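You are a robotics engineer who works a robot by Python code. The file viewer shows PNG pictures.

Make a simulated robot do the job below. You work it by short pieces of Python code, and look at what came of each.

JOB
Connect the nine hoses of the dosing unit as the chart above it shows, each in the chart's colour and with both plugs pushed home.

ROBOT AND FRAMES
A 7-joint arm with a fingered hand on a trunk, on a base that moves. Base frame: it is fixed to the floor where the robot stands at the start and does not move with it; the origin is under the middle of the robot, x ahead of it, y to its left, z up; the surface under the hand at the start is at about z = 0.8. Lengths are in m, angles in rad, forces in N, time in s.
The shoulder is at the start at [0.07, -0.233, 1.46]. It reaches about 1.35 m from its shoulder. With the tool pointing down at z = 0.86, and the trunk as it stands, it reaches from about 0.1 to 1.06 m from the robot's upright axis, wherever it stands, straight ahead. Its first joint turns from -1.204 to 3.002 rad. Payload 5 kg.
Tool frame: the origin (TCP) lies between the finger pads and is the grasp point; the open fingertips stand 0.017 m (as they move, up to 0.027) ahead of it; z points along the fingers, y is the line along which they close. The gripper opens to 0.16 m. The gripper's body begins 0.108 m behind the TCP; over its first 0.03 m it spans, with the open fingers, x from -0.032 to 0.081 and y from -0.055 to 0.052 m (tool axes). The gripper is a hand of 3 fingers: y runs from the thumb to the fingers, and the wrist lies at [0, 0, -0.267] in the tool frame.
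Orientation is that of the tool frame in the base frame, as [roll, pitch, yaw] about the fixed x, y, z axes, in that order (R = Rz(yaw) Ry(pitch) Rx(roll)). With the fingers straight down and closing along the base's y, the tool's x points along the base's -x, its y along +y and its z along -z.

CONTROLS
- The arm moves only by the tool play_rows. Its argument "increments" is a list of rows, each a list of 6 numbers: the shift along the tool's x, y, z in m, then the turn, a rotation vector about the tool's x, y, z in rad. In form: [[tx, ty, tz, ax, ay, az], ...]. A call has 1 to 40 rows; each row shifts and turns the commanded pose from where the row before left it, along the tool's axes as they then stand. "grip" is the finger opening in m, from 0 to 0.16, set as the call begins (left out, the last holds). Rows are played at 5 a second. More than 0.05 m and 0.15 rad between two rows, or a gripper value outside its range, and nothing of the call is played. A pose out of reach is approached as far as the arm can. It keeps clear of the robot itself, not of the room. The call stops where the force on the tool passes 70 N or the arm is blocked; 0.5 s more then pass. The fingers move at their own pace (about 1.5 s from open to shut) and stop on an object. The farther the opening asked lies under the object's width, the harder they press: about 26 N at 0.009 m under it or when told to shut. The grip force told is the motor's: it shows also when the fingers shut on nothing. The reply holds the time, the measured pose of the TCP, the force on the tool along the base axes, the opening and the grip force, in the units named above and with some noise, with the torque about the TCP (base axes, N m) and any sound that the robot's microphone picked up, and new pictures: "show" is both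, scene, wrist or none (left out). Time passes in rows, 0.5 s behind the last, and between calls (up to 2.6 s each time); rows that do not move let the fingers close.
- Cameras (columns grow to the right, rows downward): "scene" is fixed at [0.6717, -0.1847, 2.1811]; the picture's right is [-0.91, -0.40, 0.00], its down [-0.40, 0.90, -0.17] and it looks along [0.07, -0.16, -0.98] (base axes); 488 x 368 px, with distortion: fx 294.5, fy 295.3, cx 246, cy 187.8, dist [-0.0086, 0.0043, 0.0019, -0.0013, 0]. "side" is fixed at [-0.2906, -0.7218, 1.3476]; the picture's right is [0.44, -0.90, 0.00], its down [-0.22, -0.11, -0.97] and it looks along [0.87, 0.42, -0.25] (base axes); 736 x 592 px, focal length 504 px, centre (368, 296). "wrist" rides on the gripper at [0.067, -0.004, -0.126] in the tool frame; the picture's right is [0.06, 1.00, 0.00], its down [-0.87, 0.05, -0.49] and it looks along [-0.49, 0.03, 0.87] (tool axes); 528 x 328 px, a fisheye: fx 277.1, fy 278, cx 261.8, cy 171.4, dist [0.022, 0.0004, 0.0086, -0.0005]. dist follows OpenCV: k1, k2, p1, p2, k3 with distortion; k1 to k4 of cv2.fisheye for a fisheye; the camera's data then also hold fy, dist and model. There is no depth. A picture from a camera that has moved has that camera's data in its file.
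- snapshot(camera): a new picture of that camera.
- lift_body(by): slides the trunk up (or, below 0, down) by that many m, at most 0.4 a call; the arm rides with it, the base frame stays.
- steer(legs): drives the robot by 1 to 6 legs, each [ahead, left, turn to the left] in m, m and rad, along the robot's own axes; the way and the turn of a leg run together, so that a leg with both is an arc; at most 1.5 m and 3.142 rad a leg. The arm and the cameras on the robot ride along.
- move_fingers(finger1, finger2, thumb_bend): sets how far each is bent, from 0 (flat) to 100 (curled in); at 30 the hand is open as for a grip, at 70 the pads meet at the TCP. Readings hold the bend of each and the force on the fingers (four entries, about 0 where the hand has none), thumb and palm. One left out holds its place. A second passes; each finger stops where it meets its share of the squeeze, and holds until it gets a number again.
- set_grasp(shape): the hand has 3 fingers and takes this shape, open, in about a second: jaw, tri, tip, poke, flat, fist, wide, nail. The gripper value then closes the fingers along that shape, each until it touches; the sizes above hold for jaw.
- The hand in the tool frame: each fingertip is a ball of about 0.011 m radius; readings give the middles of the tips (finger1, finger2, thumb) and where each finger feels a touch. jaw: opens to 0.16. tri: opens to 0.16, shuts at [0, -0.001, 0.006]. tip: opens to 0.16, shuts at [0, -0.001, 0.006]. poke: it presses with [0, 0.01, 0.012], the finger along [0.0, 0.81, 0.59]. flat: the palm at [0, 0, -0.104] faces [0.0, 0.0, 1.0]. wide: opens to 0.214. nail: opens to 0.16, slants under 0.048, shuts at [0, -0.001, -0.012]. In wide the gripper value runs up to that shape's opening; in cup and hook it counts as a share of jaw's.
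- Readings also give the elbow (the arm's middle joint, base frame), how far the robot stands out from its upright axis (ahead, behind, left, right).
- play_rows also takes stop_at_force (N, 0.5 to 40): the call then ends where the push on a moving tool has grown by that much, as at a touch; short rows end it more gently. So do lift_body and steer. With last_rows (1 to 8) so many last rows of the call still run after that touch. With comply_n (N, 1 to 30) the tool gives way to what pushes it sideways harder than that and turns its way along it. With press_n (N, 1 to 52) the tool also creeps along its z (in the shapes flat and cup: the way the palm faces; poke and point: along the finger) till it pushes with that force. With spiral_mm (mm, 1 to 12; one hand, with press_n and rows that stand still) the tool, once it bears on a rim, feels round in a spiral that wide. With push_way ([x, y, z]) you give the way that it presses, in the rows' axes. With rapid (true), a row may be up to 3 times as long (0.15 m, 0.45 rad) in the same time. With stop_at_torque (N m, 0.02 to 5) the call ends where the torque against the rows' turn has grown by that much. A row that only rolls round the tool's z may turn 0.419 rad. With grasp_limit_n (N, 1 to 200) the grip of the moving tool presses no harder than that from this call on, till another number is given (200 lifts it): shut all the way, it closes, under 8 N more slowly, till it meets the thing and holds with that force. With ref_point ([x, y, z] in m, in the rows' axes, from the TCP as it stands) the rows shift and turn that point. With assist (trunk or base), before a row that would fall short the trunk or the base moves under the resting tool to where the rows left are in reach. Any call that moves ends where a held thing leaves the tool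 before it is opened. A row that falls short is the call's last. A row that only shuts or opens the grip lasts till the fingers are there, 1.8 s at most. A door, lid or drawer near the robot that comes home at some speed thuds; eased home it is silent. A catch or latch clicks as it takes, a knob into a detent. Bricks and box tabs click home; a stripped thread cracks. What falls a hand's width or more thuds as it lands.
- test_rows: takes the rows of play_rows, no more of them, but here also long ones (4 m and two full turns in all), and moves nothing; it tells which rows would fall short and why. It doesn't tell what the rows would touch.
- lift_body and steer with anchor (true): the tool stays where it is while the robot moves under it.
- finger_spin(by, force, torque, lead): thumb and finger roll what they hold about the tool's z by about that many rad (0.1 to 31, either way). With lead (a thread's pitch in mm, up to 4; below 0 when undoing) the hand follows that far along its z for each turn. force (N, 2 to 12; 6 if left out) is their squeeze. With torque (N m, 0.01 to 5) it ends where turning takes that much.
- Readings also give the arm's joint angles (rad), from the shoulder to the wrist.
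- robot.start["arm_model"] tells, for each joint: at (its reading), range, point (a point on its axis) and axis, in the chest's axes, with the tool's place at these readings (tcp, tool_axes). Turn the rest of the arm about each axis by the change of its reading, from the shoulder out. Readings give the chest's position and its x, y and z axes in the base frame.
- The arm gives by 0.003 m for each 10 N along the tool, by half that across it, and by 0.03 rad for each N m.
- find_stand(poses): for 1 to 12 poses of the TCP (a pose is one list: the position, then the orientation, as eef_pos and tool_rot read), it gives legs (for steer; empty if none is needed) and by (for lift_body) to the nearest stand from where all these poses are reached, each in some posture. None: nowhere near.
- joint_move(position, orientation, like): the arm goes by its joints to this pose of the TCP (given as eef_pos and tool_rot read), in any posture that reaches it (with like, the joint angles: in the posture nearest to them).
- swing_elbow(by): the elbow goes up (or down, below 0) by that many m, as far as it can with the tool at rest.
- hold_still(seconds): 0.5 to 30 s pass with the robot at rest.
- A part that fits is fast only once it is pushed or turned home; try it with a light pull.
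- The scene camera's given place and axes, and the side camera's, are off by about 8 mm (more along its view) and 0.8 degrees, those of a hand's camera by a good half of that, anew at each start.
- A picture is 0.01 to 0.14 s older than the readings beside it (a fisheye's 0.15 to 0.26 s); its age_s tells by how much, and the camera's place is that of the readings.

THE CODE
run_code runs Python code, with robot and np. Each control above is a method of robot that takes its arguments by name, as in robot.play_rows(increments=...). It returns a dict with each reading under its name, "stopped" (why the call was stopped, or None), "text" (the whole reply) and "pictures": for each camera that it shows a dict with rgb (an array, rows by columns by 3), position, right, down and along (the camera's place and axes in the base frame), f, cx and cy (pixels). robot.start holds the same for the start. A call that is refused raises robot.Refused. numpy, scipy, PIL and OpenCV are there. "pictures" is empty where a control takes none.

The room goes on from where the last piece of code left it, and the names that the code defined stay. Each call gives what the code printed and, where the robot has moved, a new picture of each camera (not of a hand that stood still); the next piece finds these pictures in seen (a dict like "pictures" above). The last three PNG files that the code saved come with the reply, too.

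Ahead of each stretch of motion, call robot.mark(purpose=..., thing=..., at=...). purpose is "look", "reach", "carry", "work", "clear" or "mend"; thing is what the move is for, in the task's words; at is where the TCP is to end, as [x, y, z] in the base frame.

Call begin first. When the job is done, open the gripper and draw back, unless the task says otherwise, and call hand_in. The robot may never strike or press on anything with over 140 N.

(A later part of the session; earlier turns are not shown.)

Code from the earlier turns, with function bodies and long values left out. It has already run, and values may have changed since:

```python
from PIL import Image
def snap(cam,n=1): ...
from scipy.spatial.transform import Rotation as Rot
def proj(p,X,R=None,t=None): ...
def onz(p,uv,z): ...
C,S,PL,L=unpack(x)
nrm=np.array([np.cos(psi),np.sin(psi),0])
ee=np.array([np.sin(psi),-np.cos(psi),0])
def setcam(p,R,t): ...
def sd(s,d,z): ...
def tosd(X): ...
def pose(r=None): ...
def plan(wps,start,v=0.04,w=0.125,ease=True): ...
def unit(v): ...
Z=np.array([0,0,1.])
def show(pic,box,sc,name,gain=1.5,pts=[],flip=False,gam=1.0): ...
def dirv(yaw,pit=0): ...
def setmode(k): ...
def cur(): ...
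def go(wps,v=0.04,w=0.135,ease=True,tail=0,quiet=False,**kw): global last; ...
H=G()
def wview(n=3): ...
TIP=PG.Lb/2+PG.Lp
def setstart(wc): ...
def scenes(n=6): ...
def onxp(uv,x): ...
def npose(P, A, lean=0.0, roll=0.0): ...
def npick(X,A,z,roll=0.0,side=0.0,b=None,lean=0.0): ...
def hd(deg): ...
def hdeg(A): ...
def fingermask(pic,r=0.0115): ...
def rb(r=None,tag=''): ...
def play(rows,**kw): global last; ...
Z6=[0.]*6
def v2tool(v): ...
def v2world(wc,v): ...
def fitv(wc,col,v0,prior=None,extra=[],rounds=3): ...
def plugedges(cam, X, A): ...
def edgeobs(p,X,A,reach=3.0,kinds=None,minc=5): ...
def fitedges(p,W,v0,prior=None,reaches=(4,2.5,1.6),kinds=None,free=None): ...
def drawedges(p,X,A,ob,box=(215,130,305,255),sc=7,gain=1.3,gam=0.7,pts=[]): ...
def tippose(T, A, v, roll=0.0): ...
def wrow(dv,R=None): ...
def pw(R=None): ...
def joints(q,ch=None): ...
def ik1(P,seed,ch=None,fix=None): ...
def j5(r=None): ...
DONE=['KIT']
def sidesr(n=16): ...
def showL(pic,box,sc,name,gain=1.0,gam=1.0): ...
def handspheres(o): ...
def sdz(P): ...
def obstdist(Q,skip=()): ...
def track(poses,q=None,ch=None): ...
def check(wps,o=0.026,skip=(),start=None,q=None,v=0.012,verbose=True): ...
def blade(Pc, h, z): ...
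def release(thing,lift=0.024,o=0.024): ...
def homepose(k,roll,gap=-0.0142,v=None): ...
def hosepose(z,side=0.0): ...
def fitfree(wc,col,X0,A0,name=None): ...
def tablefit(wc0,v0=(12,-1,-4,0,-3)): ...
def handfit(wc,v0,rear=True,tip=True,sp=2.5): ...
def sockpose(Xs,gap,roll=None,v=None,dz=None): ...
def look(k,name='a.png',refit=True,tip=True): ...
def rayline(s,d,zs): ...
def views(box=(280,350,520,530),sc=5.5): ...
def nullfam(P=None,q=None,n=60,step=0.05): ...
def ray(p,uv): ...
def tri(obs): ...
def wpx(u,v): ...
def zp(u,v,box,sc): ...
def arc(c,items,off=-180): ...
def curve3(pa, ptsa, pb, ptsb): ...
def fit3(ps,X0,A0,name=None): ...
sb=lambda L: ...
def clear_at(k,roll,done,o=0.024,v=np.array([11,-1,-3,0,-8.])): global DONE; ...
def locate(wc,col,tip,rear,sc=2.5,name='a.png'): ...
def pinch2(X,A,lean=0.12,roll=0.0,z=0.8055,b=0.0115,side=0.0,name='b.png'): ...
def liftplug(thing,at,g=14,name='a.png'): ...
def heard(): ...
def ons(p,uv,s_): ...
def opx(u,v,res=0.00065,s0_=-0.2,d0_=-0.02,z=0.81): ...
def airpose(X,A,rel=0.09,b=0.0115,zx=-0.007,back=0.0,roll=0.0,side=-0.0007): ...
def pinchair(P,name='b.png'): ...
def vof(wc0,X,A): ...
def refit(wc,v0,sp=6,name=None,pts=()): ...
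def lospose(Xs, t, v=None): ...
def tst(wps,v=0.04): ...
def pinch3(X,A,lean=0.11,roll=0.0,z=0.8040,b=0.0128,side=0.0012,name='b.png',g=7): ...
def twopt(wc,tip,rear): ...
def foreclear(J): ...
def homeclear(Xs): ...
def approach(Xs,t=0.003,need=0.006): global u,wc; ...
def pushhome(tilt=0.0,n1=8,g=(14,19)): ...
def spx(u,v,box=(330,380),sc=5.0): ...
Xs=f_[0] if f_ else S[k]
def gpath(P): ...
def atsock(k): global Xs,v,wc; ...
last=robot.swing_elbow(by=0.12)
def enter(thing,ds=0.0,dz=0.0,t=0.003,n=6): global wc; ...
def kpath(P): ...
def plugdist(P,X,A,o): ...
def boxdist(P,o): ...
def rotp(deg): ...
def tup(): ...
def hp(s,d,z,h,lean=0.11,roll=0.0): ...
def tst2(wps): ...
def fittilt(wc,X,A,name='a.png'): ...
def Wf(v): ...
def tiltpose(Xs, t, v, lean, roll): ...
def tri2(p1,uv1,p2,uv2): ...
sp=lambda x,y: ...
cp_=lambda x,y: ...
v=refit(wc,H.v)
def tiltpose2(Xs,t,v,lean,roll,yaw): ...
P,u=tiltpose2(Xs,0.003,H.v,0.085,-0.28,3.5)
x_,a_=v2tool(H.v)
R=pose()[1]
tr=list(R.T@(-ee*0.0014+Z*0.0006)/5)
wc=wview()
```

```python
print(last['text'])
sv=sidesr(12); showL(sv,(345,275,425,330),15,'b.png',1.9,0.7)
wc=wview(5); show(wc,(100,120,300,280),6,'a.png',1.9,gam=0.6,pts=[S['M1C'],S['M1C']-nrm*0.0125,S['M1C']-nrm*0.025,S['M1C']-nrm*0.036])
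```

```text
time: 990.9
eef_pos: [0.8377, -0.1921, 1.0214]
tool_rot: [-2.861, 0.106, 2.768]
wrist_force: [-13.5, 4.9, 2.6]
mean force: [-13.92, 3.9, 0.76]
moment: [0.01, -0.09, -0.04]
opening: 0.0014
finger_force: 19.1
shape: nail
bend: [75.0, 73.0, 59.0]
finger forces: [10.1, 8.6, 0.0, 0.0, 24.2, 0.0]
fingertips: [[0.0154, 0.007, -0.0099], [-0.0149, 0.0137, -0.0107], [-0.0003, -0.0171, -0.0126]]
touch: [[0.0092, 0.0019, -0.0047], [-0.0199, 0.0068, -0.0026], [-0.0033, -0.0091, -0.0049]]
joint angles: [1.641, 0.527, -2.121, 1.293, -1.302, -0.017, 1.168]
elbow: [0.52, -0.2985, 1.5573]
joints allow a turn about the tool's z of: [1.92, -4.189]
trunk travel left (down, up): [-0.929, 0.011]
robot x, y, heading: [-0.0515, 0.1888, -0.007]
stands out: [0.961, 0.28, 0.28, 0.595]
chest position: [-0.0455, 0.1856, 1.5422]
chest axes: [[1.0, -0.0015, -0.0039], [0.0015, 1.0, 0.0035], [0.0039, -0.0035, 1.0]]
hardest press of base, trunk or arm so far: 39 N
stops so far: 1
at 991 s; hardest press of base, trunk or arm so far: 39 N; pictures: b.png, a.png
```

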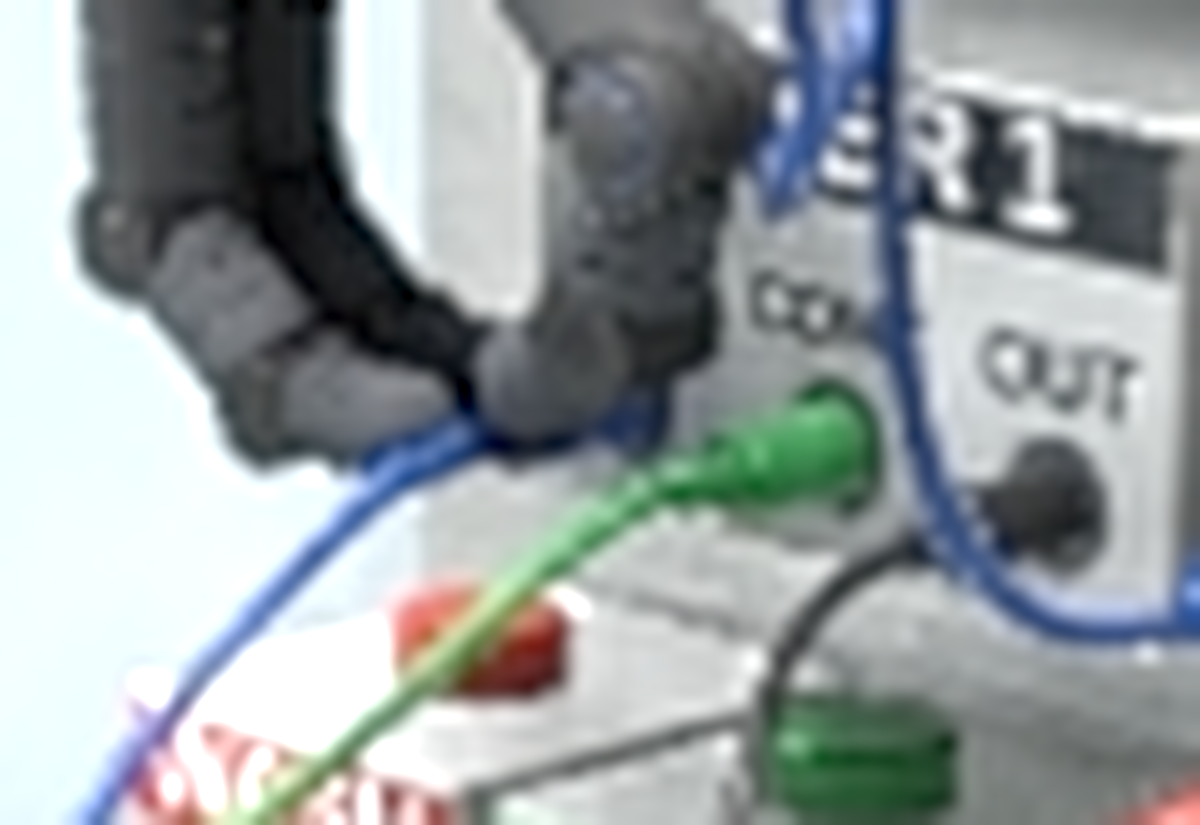

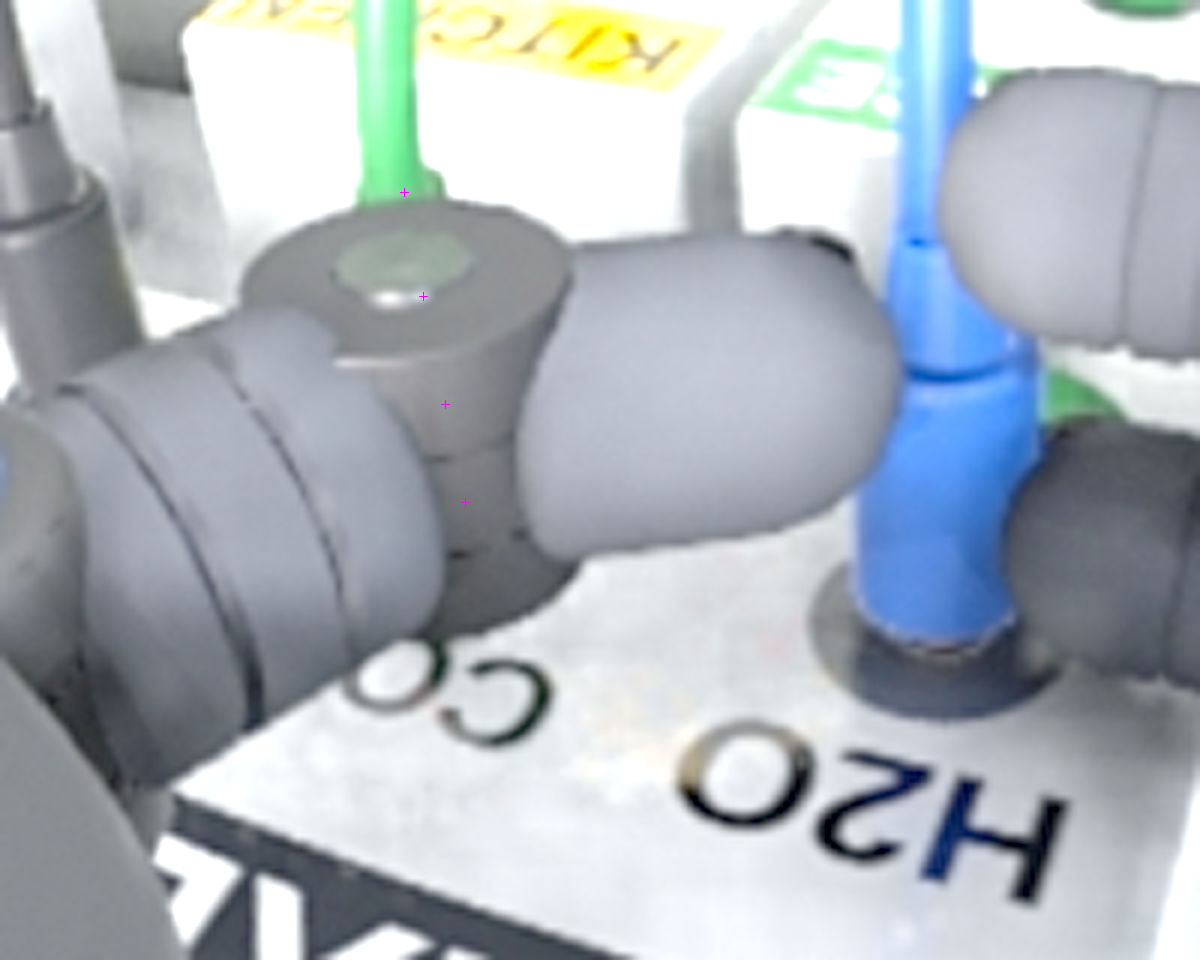

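```python
play([wrow(ee*0.0003)]+[Z6]*9,press_n=24,push_way=pw(),grip=0.0,grasp_limit_n=24)
print(heard()); wc=wview(); show(wc,(195,130,325,280),6,'a.png',1.6,gam=0.7); print(boxdist(pose(),0.004))
```

```text
t 993.0 tcp [0.0003 0.0253 1.0212] F(s,in,z) [  1.4 -19.8   1.8] ff [13.6, 10.2, 29.6] open 0.0015 tips [[15.4, 7.0, -9.9], [-14.9, 13.7, -10.7], [0.4, -15.5, -12.4]]
  > touch: [[0.0097, 0.0018, -0.0051], [-0.0207, 0.0066, -0.0026], [-0.003, -0.0086, -0.0052]]
  > heard: snap
  > hardest press of base, trunk or arm so far: 39 N
  > stops so far: 1
['heard: snap']
{'mixers': (-1, 'frontf'), 'water': (4, 'palm-150'), 'M1C': (7, 'thumb'), 'table': (np.float64(213.7), 'rearf')}
at 993 s; hardest press of base, trunk or arm so far: 39 N; pictures: scene, wrist, side, a.png
```

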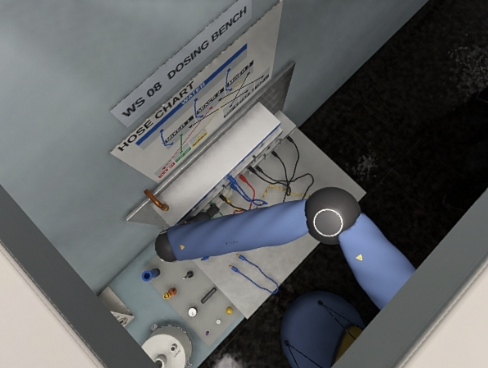

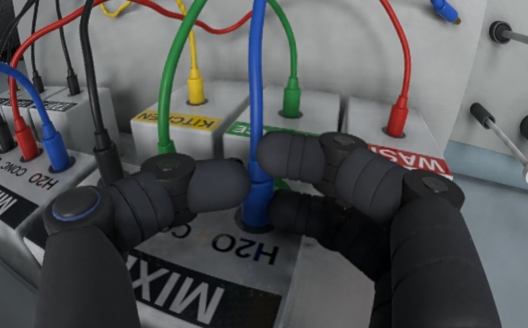

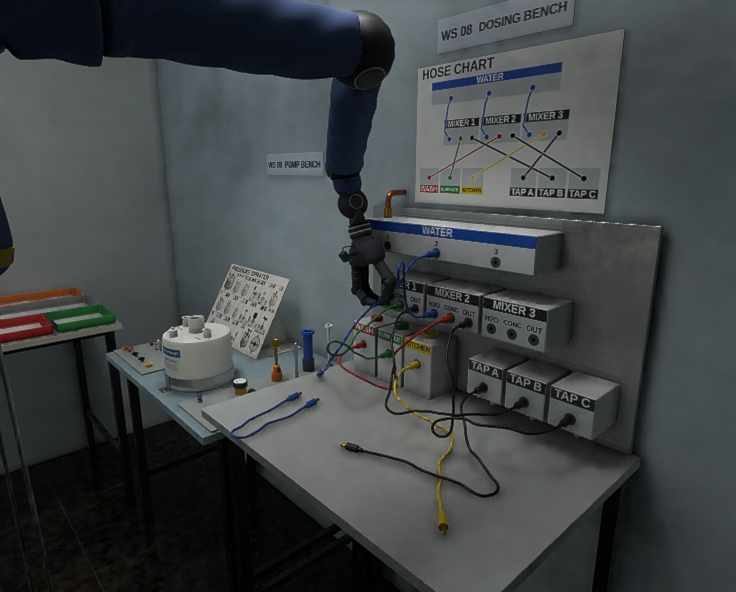

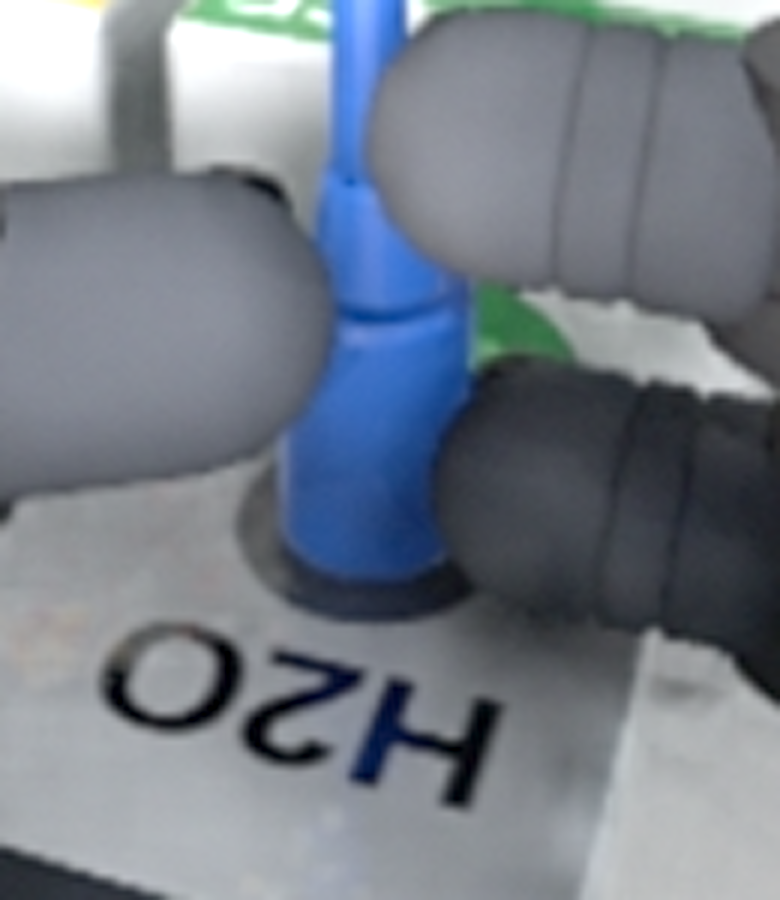

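```python
release('blue hose plug in MIXER 1 H2O',o=0.02); DONE.append('M1H')
wc=wview(5); show(wc,(380,0,500,80),10,'a.png',1.3,gam=0.8)
sv=sidesr(10); showL(sv,(285,300,385,400),11,'b.png',1.5,0.85)
scv=setcam(snap('scene',10),*C['scene']); showL(scv,(170,220,270,300),11,'c.png',1.3,0.85)
```

```text
t 995.0 tcp [-0.0059  0.029   1.0446] F(s,in,z) [0.2 0.3 0.1] ff [0.0, 0.1, 0.1] open 0.0213 tips [[14.7, 20.9, -11.9], [-15.7, 23.2, -10.0], [0.0, -22.6, -13.2]]
  > hardest press of base, trunk or arm so far: 39 N
  > stops so far: 1
at 995 s; hardest press of base, trunk or arm so far: 39 N; pictures: scene, wrist, side, a.png, b.png, c.png
```

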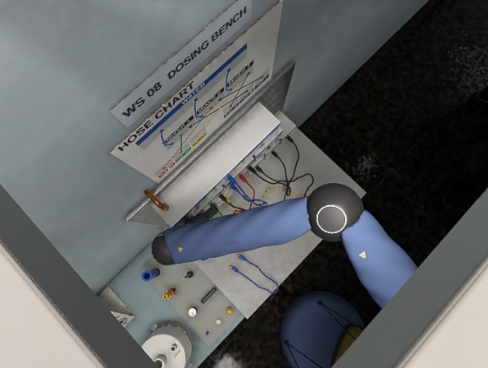

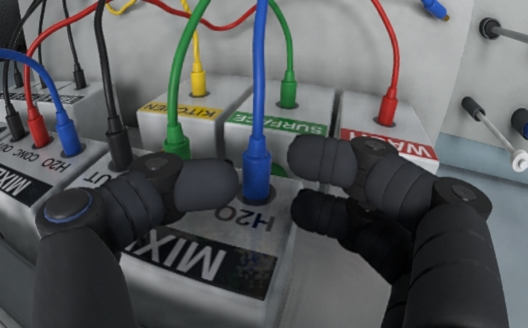

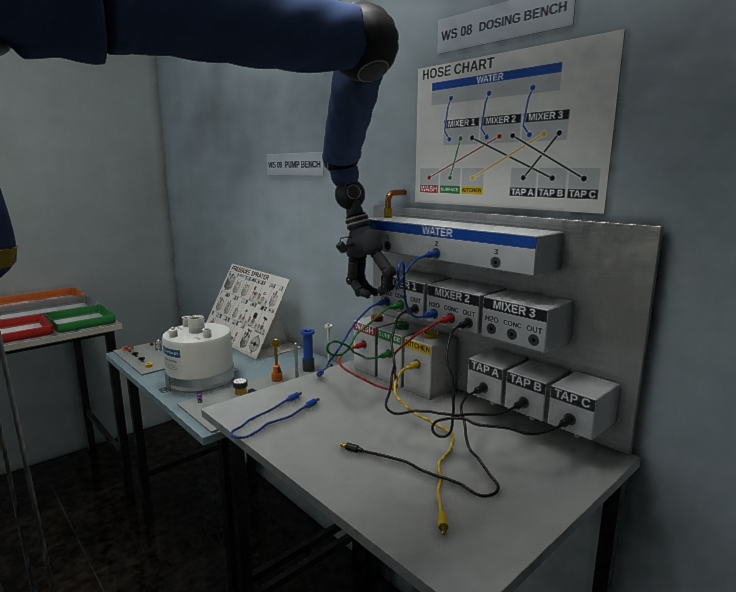

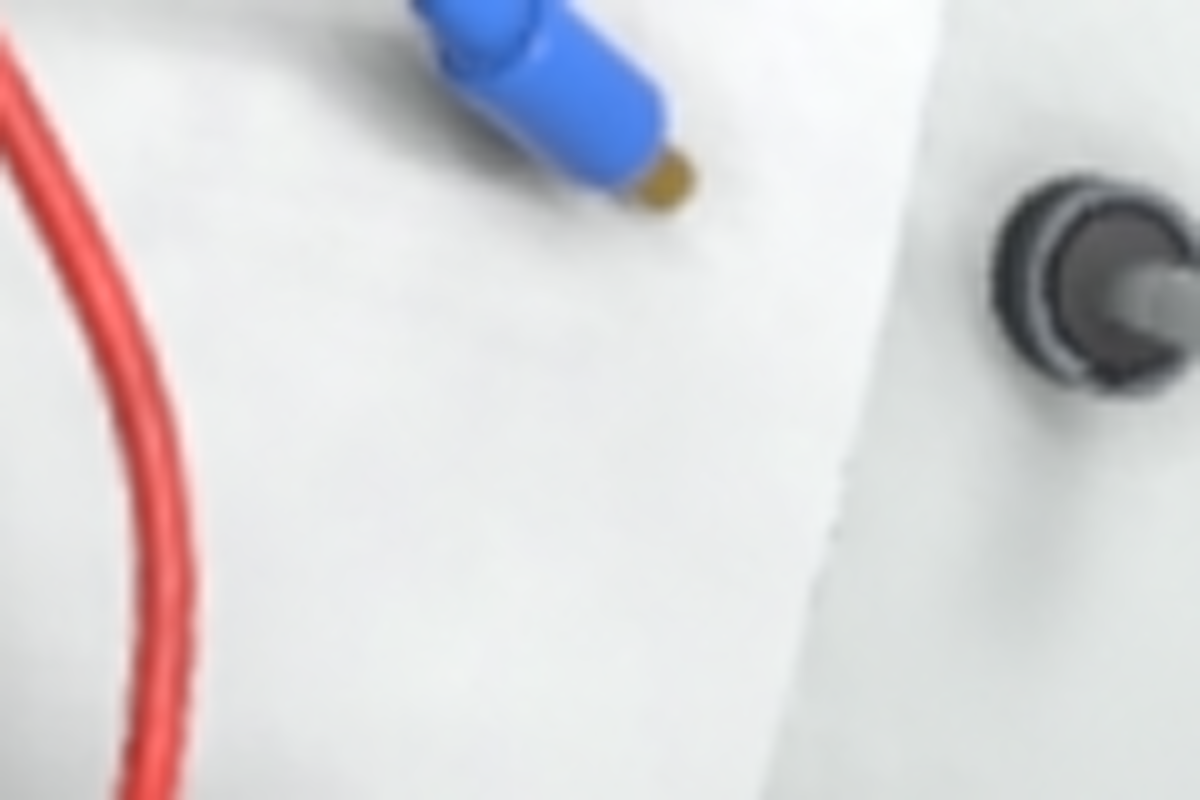

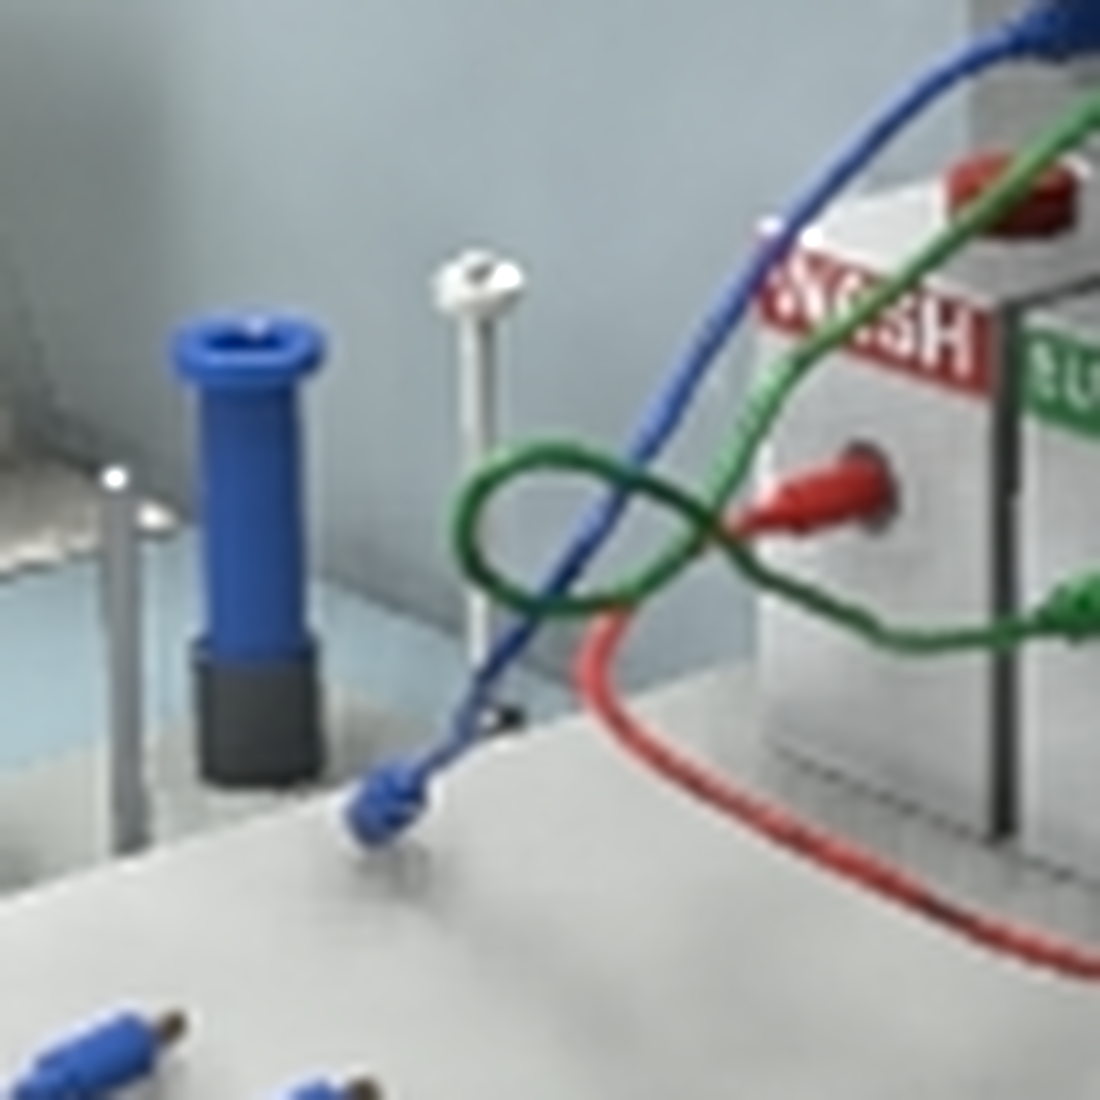

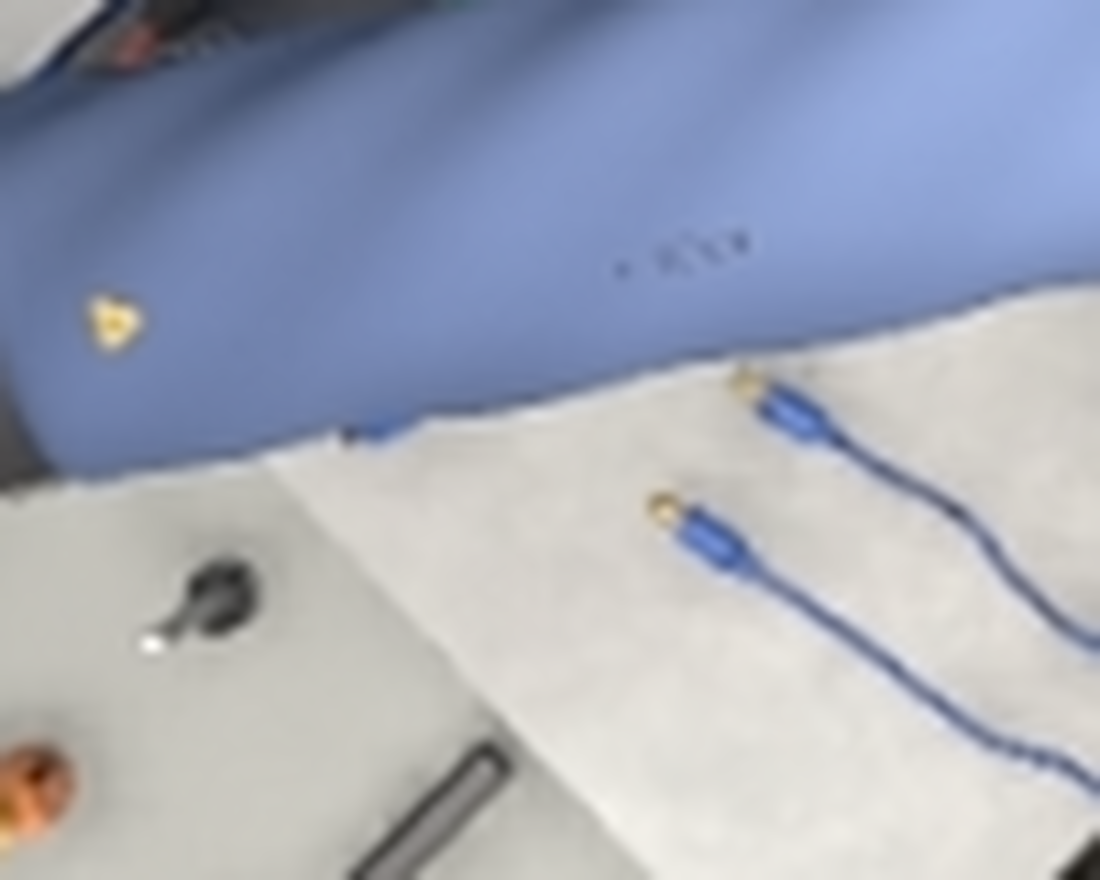

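```python
from scipy.optimize import least_squares
w10=lambda x,y:np.array([380+x/10-0.5,y/10-0.5]); s11=lambda x,y:np.array([285+x/11-0.5,300+y/11-0.5]); c11=lambda x,y:np.array([170+x/11-0.5,220+y/11-0.5])
def pl(p):
    Xc=sd(*p[:3]); Ac=hd(p[3])*np.cos(np.radians(p[4]))+Z*np.sin(np.radians(p[4])); return Xc,Ac
def resid(p):
    Xc,Ac=pl(p); T=Xc+Ac*TIP; F=Xc+Ac*0.0124; Rr=Xc-Ac*0.0124; B=Xc-Ac*0.05
    return np.r_[proj(wc,T)[0]-w10(672,183),proj(wc,F)[0]-w10(612,135),proj(wc,Rr)[0]-w10(487,25),proj(sv,Xc)[0]-s11(386,808),0.7*(proj(sv,Rr)[0]-s11(395,798)),0.5*(proj(sv,Xc-Ac*0.023)[0]-s11(405,787)),proj(scv,T)[0]-c11(345,438)]
o=least_squares(resid,[-0.14,0.12,0.815,55,-20],x_scale=[0.01,0.01,0.01,5,5]); print(o.x.round(4),o.fun.round(1))
XT,AT=pl(o.x); print('tip',tosd(XT+AT*TIP).round(4))
```

```text
[ -0.1348   0.1217   0.8178  69.7446 -31.1153] [ 0.1  0.4 -0.3 -0.4 -0.   0.2 -0.4 -0.2 -0.1 -0.1 -0.1  0.1  0.3  0.4]
tip [-0.1562  0.1138  0.8041]
at 995 s; hardest press of base, trunk or arm so far: 39 N; pictures: none, as the robot has not moved
```

```python
RODS=[(sd(-0.252,0.119,0.873),0.005),(sd(-0.25,0.0,0.903),0.013),(sd(-0.36,0,0.859),0.02),(sd(-0.358,0.119,0.852),0.015)]
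def roddist(P,o=0.024):
    c,r,nm=handspheres(o); Wd=P[0]+c@P[1].T; out=[]
    for T,rr in RODS:
        Q=np.c_[np.full(len(Wd),T[0]),np.full(len(Wd),T[1]),np.minimum(Wd[:,2],T[2])]; out.append((np.linalg.norm(Wd-Q,axis=1)-r-rr).min())
    return round(min(out)*1000)
Pg=airpose(XT,AT,rel=0.07,b=0.0125,zx=-0.005); Ph=airpose(XT,AT,rel=0.07,b=0.0125,zx=-0.005,back=0.028)
print(tosd(Pg[0]),tosd(Ph[0]),roddist(Pg),roddist(Ph),boxdist(Pg,0.024))
W=[hp(-0.035,0.062,1.062,4,0.08,-0.24),hp(-0.11,0.112,1.02,30,-0.1,-0.1),hp(-0.145,0.125,0.92,60,-0.38,0.0),Ph]
print(tst2(W+[Pg])); q=check(W+[Pg],o=0.024); print([roddist(p_) for p_ in plan(W+[Pg],cur(),0.03,0.13,False)])
```

```text
[-0.1225  0.127   0.8191] [-0.1345  0.1226  0.844 ] 52 53 {'table': (np.float64(11.9), 'frontf')}
8
every row is in reach
fingertips at the last pose, as now bent (base frame): [[0.774, -0.035, 0.836], [0.79, -0.014, 0.82], [0.815, -0.053, 0.83]]
31 steps; {'mixers': (14, 'frontf', 0), 'water': (16, 'palm-150', 0), 'WASH': (19, 'thumb', 30), 'table': (12, 'frontf', 30)} q end [ 1.35  0.03 -2.44  0.7  -1.3   0.45 -0.11] min margin j5 0.13 j5 [-0.291  0.108  1.13 ]
[216, 209, 197, 186, 176, 160, 143, 124, 103, 84, 71, 65, 54, 52]
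at 995 s; hardest press of base, trunk or arm so far: 39 N; pictures: scene, wrist, side
```

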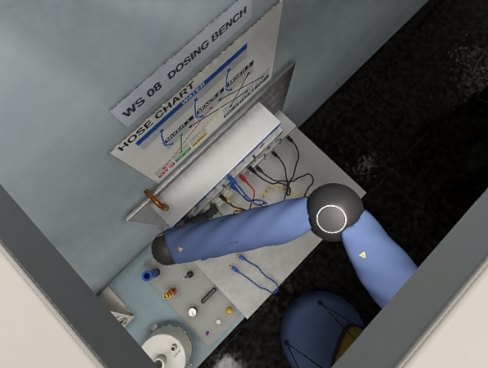

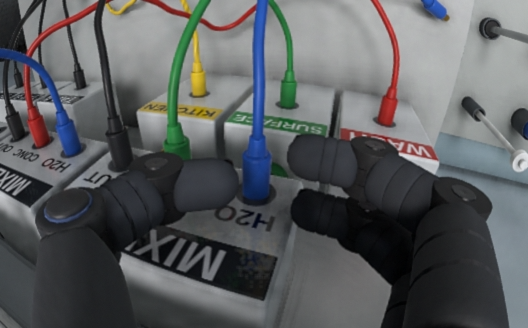

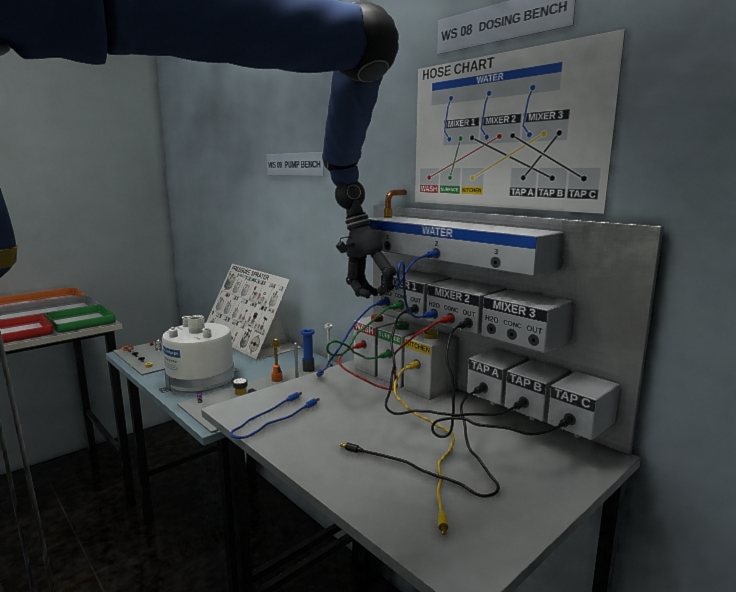

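```python
robot.mark(purpose='reach',thing='other plug of the MIXER 1 blue hose',at=[float(x) for x in Pg[0]])
go(W,v=0.03,w=0.12,tail=3,grip=0.024)
wc=wview(); show(wc,(0,0,528,328),2.5,'a.png',1.2,gam=0.8,pts=[XT+AT*TIP,XT,XT-AT*0.023])
sv=sidesr(8); showL(sv,(255,280,385,400),8,'b.png',1.5,0.85)
```

```text
t 999.0 tcp [-0.135   0.121   0.8428] F(s,in,z) [ 0.1  0.1 -0.4] ff [0.1, 0.0, 0.0] open 0.0233 tips [[14.9, 23.6, -12.0], [-15.3, 21.8, -12.0], [-0.2, -24.9, -12.8]]
  > hardest press of base, trunk or arm so far: 39 N
  > stops so far: 1
at 999 s; hardest press of base, trunk or arm so far: 39 N; pictures: scene, wrist, side, a.png, b.png
```

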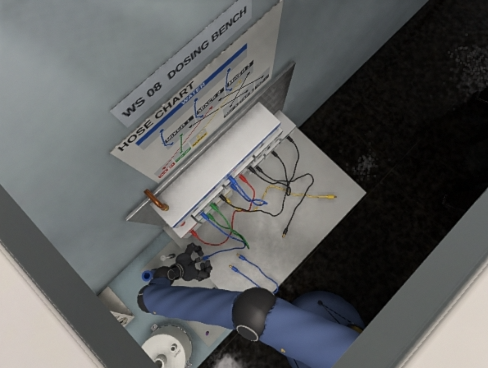

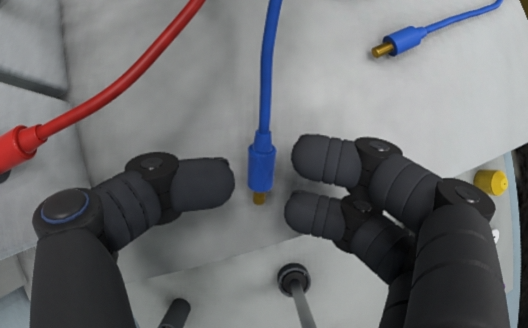

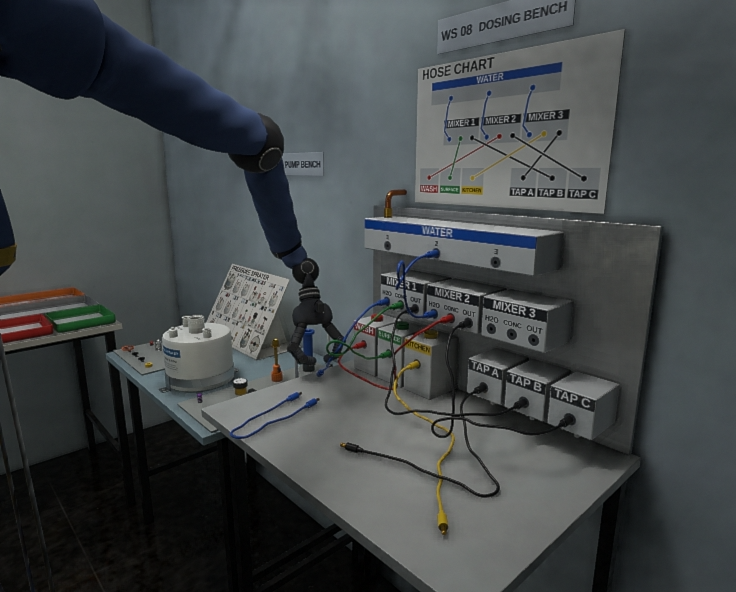

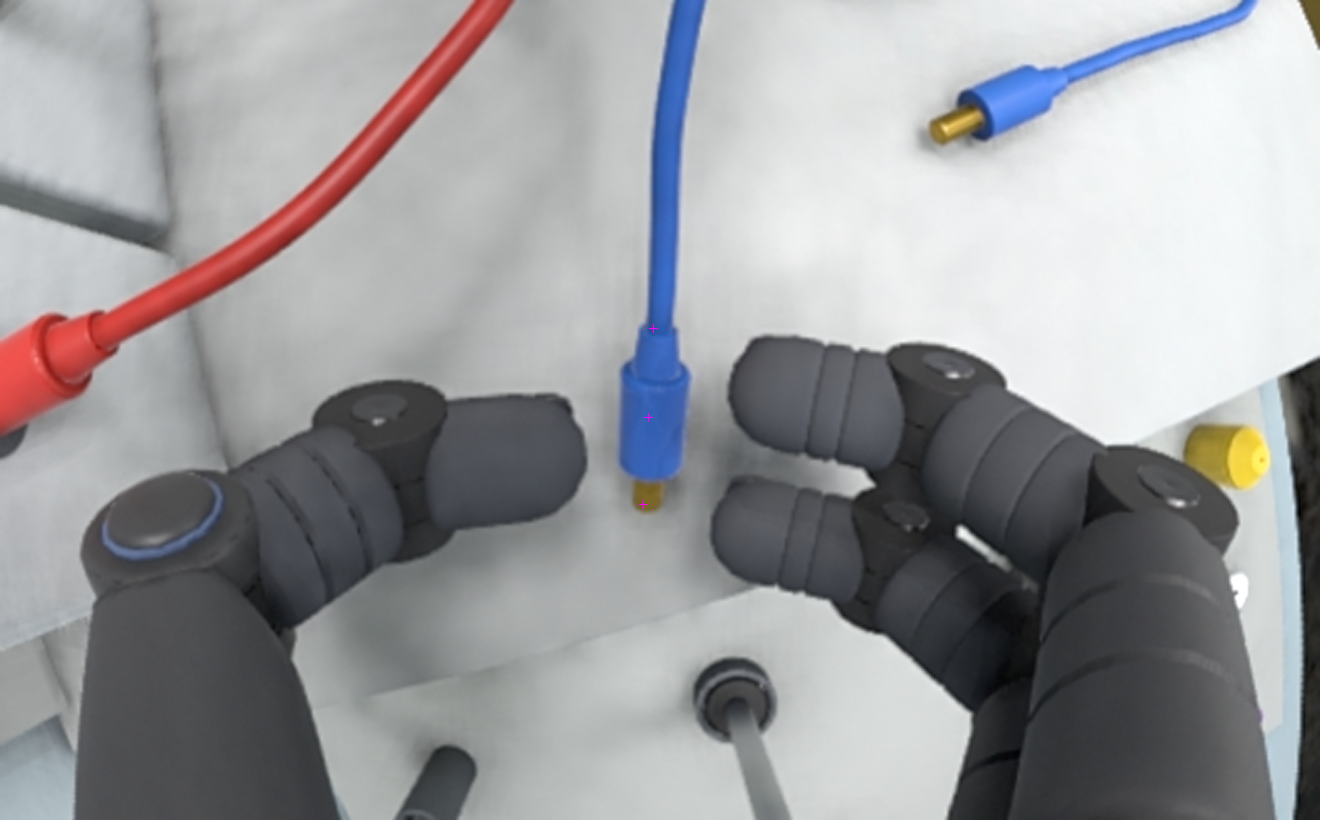

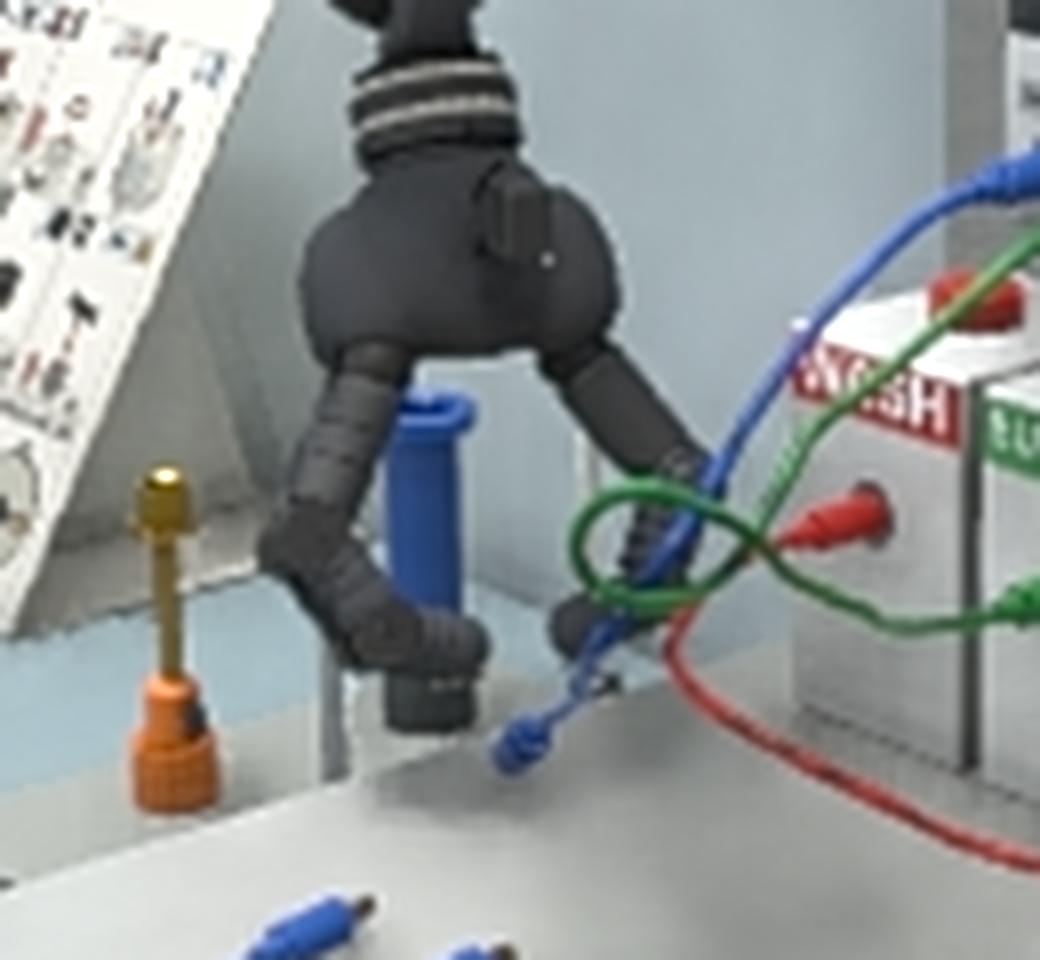

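```python
setmode('B')
def Wf(v):
    A_=dirv(np.radians(v[2]),np.radians(v[3])); T=np.array([v[0]/1000,v[1]/1000,0.8042]); return (T-A_*TIP,A_)
T0=onz(wc,wpx(648,502),0.8042)
v_,ob,r=fitedges(wc,Wf,[T0[0]*1000,T0[1]*1000,np.degrees(np.arctan2(AT[1],AT[0])),-31],prior={3:(-31,4.0)},reaches=(3,2,1.6),kinds=(0,1,2,4,5)); XT2,AT2=Wf(v_)
print(tosd(XT2).round(4),round(hdeg(AT2),1),v_[3].round(1),np.sqrt(np.mean(r**2)).round(2),len(ob))
c=proj(wc,XT2)[0]; Image.fromarray(drawedges(wc,XT2,AT2,ob,box=(int(c[0])-60,int(c[1])-50,int(c[0])+60,int(c[1])+50),sc=9)).save('a.png')
print('side',((proj(sv,XT2)[0]-[255,280]+0.5)*8).round(0))
```

```text
[-0.1356  0.1224  0.8189] 69.6 -33.5 0.37 65
side [514. 743.]
at 999 s; hardest press of base, trunk or arm so far: 39 N; pictures: a.png
```

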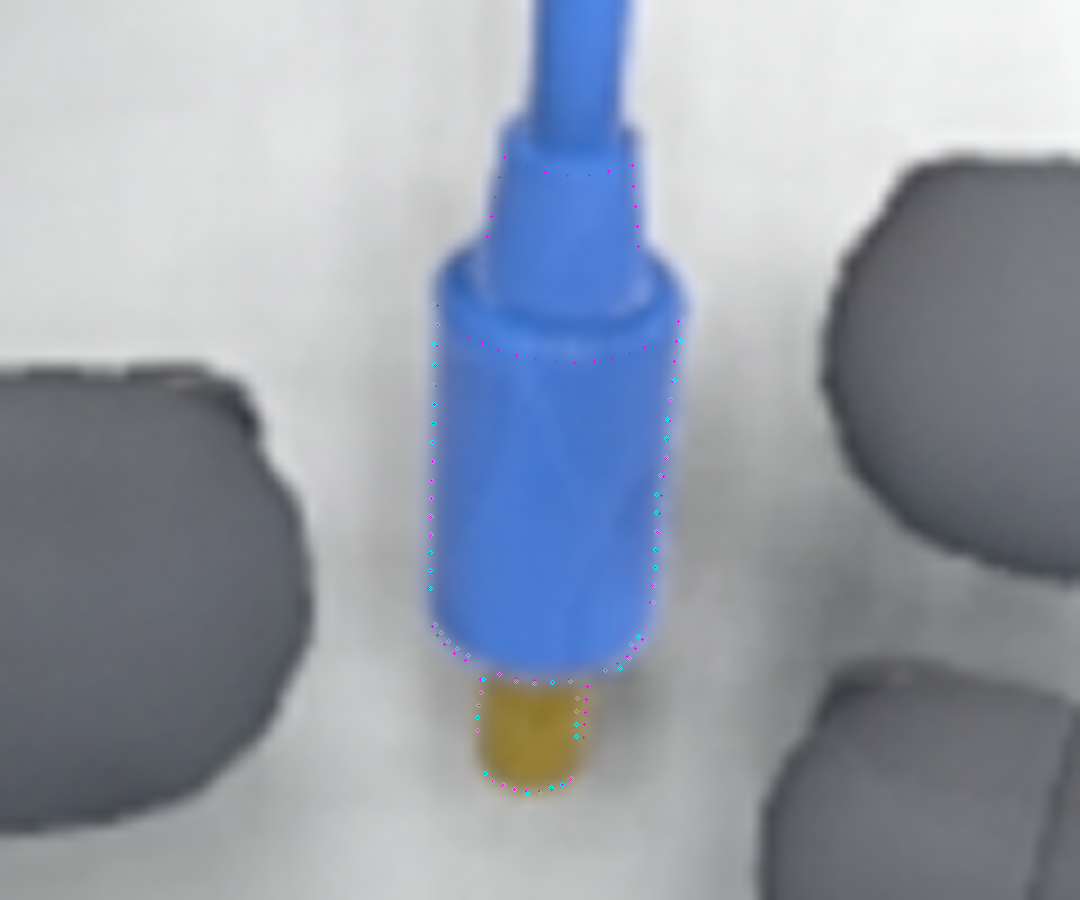

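```python
A_=unit([AT2[0],AT2[1],0]); AT3=A_*np.cos(np.radians(32.5))-Z*np.sin(np.radians(32.5))
Pg=airpose(XT2,AT3,rel=0.075,b=0.0126,zx=-0.0052,side=-0.0008)
setstart(wc); r=go([Pg],v=0.012,tail=1,stop_at_force=4)
if not r['stopped']:
    play([Z6]*5,grip=0.0,grasp_limit_n=7)
wc=wview(); v=refit(wc,[12.6,-0.5,-4.5,0,-3],name='a.png')
```

```text
t 1001.2 tcp [-0.1212  0.1286  0.8201] F(s,in,z) [-0.1  0.3  0.2] ff [0.1, 0.0, 0.0] open 0.0233 tips [[14.9, 23.6, -12.0], [-15.3, 21.8, -12.0], [-0.2, -24.9, -12.8]]
  > hardest press of base, trunk or arm so far: 39 N
  > stops so far: 1
 t 1002.8 tcp [-0.121   0.1286  0.8202] F(s,in,z) [ 0.   0.1 -0. ] ff [0.5, 1.3, 3.1] open 0.0061 tips [[14.9, 6.8, -10.3], [-14.8, 15.7, -11.9], [0.7, -19.6, -12.5]]
  > touch: [[0.009, -0.0009, -0.0094], [-0.0163, 0.008, -0.0084], [-0.0039, -0.0109, -0.0099]]
  > hardest press of base, trunk or arm so far: 39 N
  > stops so far: 1
refit [12.6 -0.4 -7.3  4.5 -0.4] score 19.8 {0: (13, 0.02), 1: (4, 0.03), 2: (5, -0.06), 3: (11, -0.17), 5: (2, -0.6)}
at 1003 s; hardest press of base, trunk or arm so far: 39 N; pictures: scene, wrist, side, a.png
```

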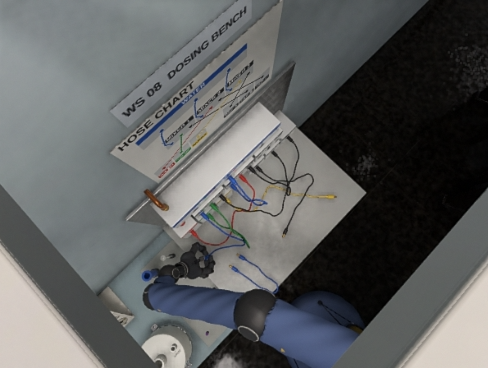

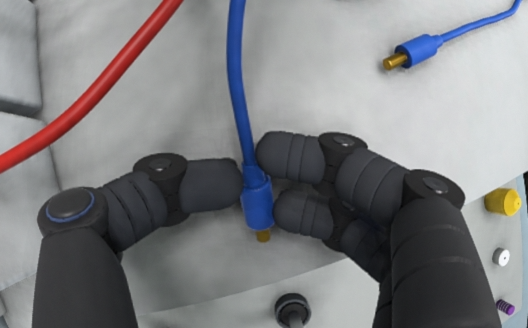

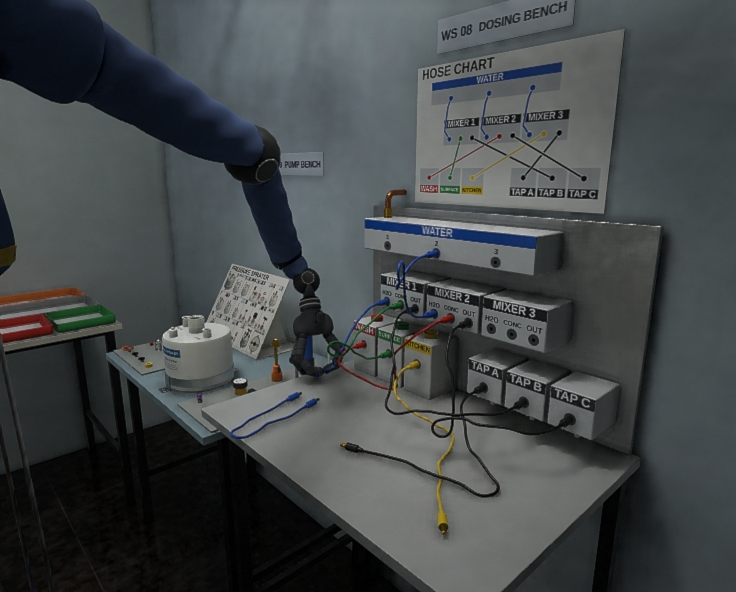

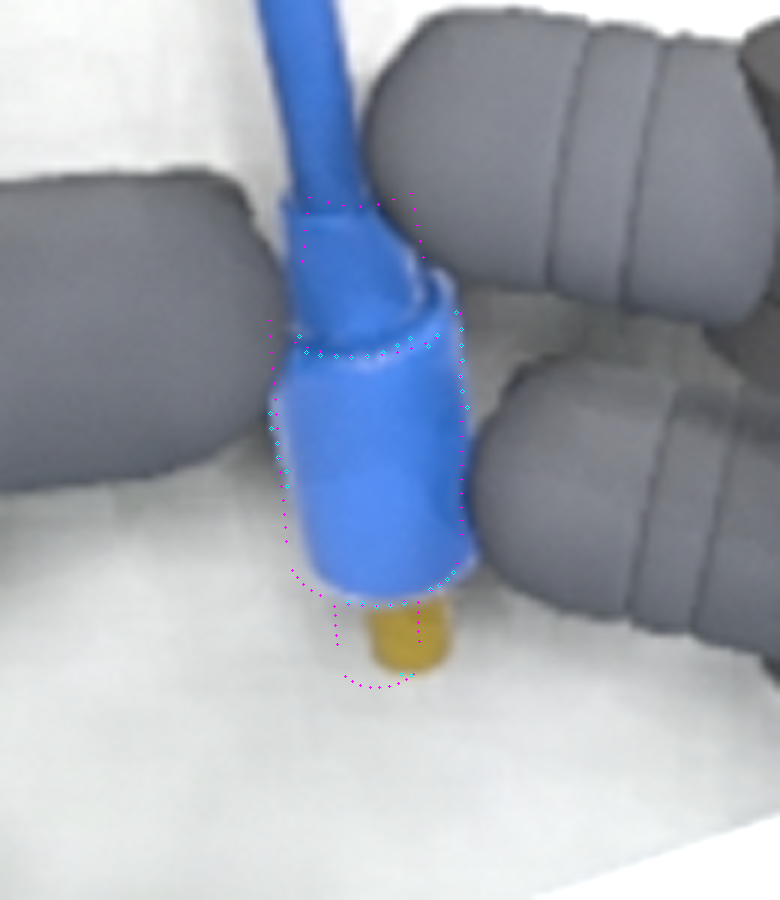

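```python
play([Z6]*4,grip=0.0,grasp_limit_n=12)
wc=wview()
for y0 in (0,5,10): v=refit(wc,[12.6,0.3,-6,y0,-3],name='a.png')
```

```text
t 1003.9 tcp [-0.121   0.1285  0.8204] F(s,in,z) [0.3 0.2 0.6] ff [2.0, 5.4, 9.4] open 0.004 tips [[14.9, 5.7, -10.5], [-14.9, 14.6, -10.8], [-0.5, -17.1, -14.0]]
  > touch: [[0.0096, -0.0002, -0.0086], [-0.0167, 0.0087, -0.0081], [-0.0039, -0.0096, -0.0101]]
  > hardest press of base, trunk or arm so far: 39 N
  > stops so far: 1
refit [12.6  0.5 -7.   5.3 -1.6] score 18.5 {0: (9, 0.1), 1: (3, 0.44), 2: (5, 0.19), 3: (8, -0.53), 5: (2, -0.31)}
refit [12.6  1.  -7.5  8.9 -5.5] score 34.6 {0: (13, -0.48), 1: (6, -0.22), 2: (5, 0.06), 3: (6, 0.03), 4: (7, -0.39), 5: (9, 0.03)}
refit [12.6  1.1 -7.5  8.8 -5.5] score 35.7 {0: (13, -0.5), 1: (5, -0.34), 2: (5, 0.07), 3: (5, 0.08), 4: (8, -0.09), 5: (9, 0.03)}
at 1004 s; hardest press of base, trunk or arm so far: 39 N; pictures: scene, wrist, side, a.png
```

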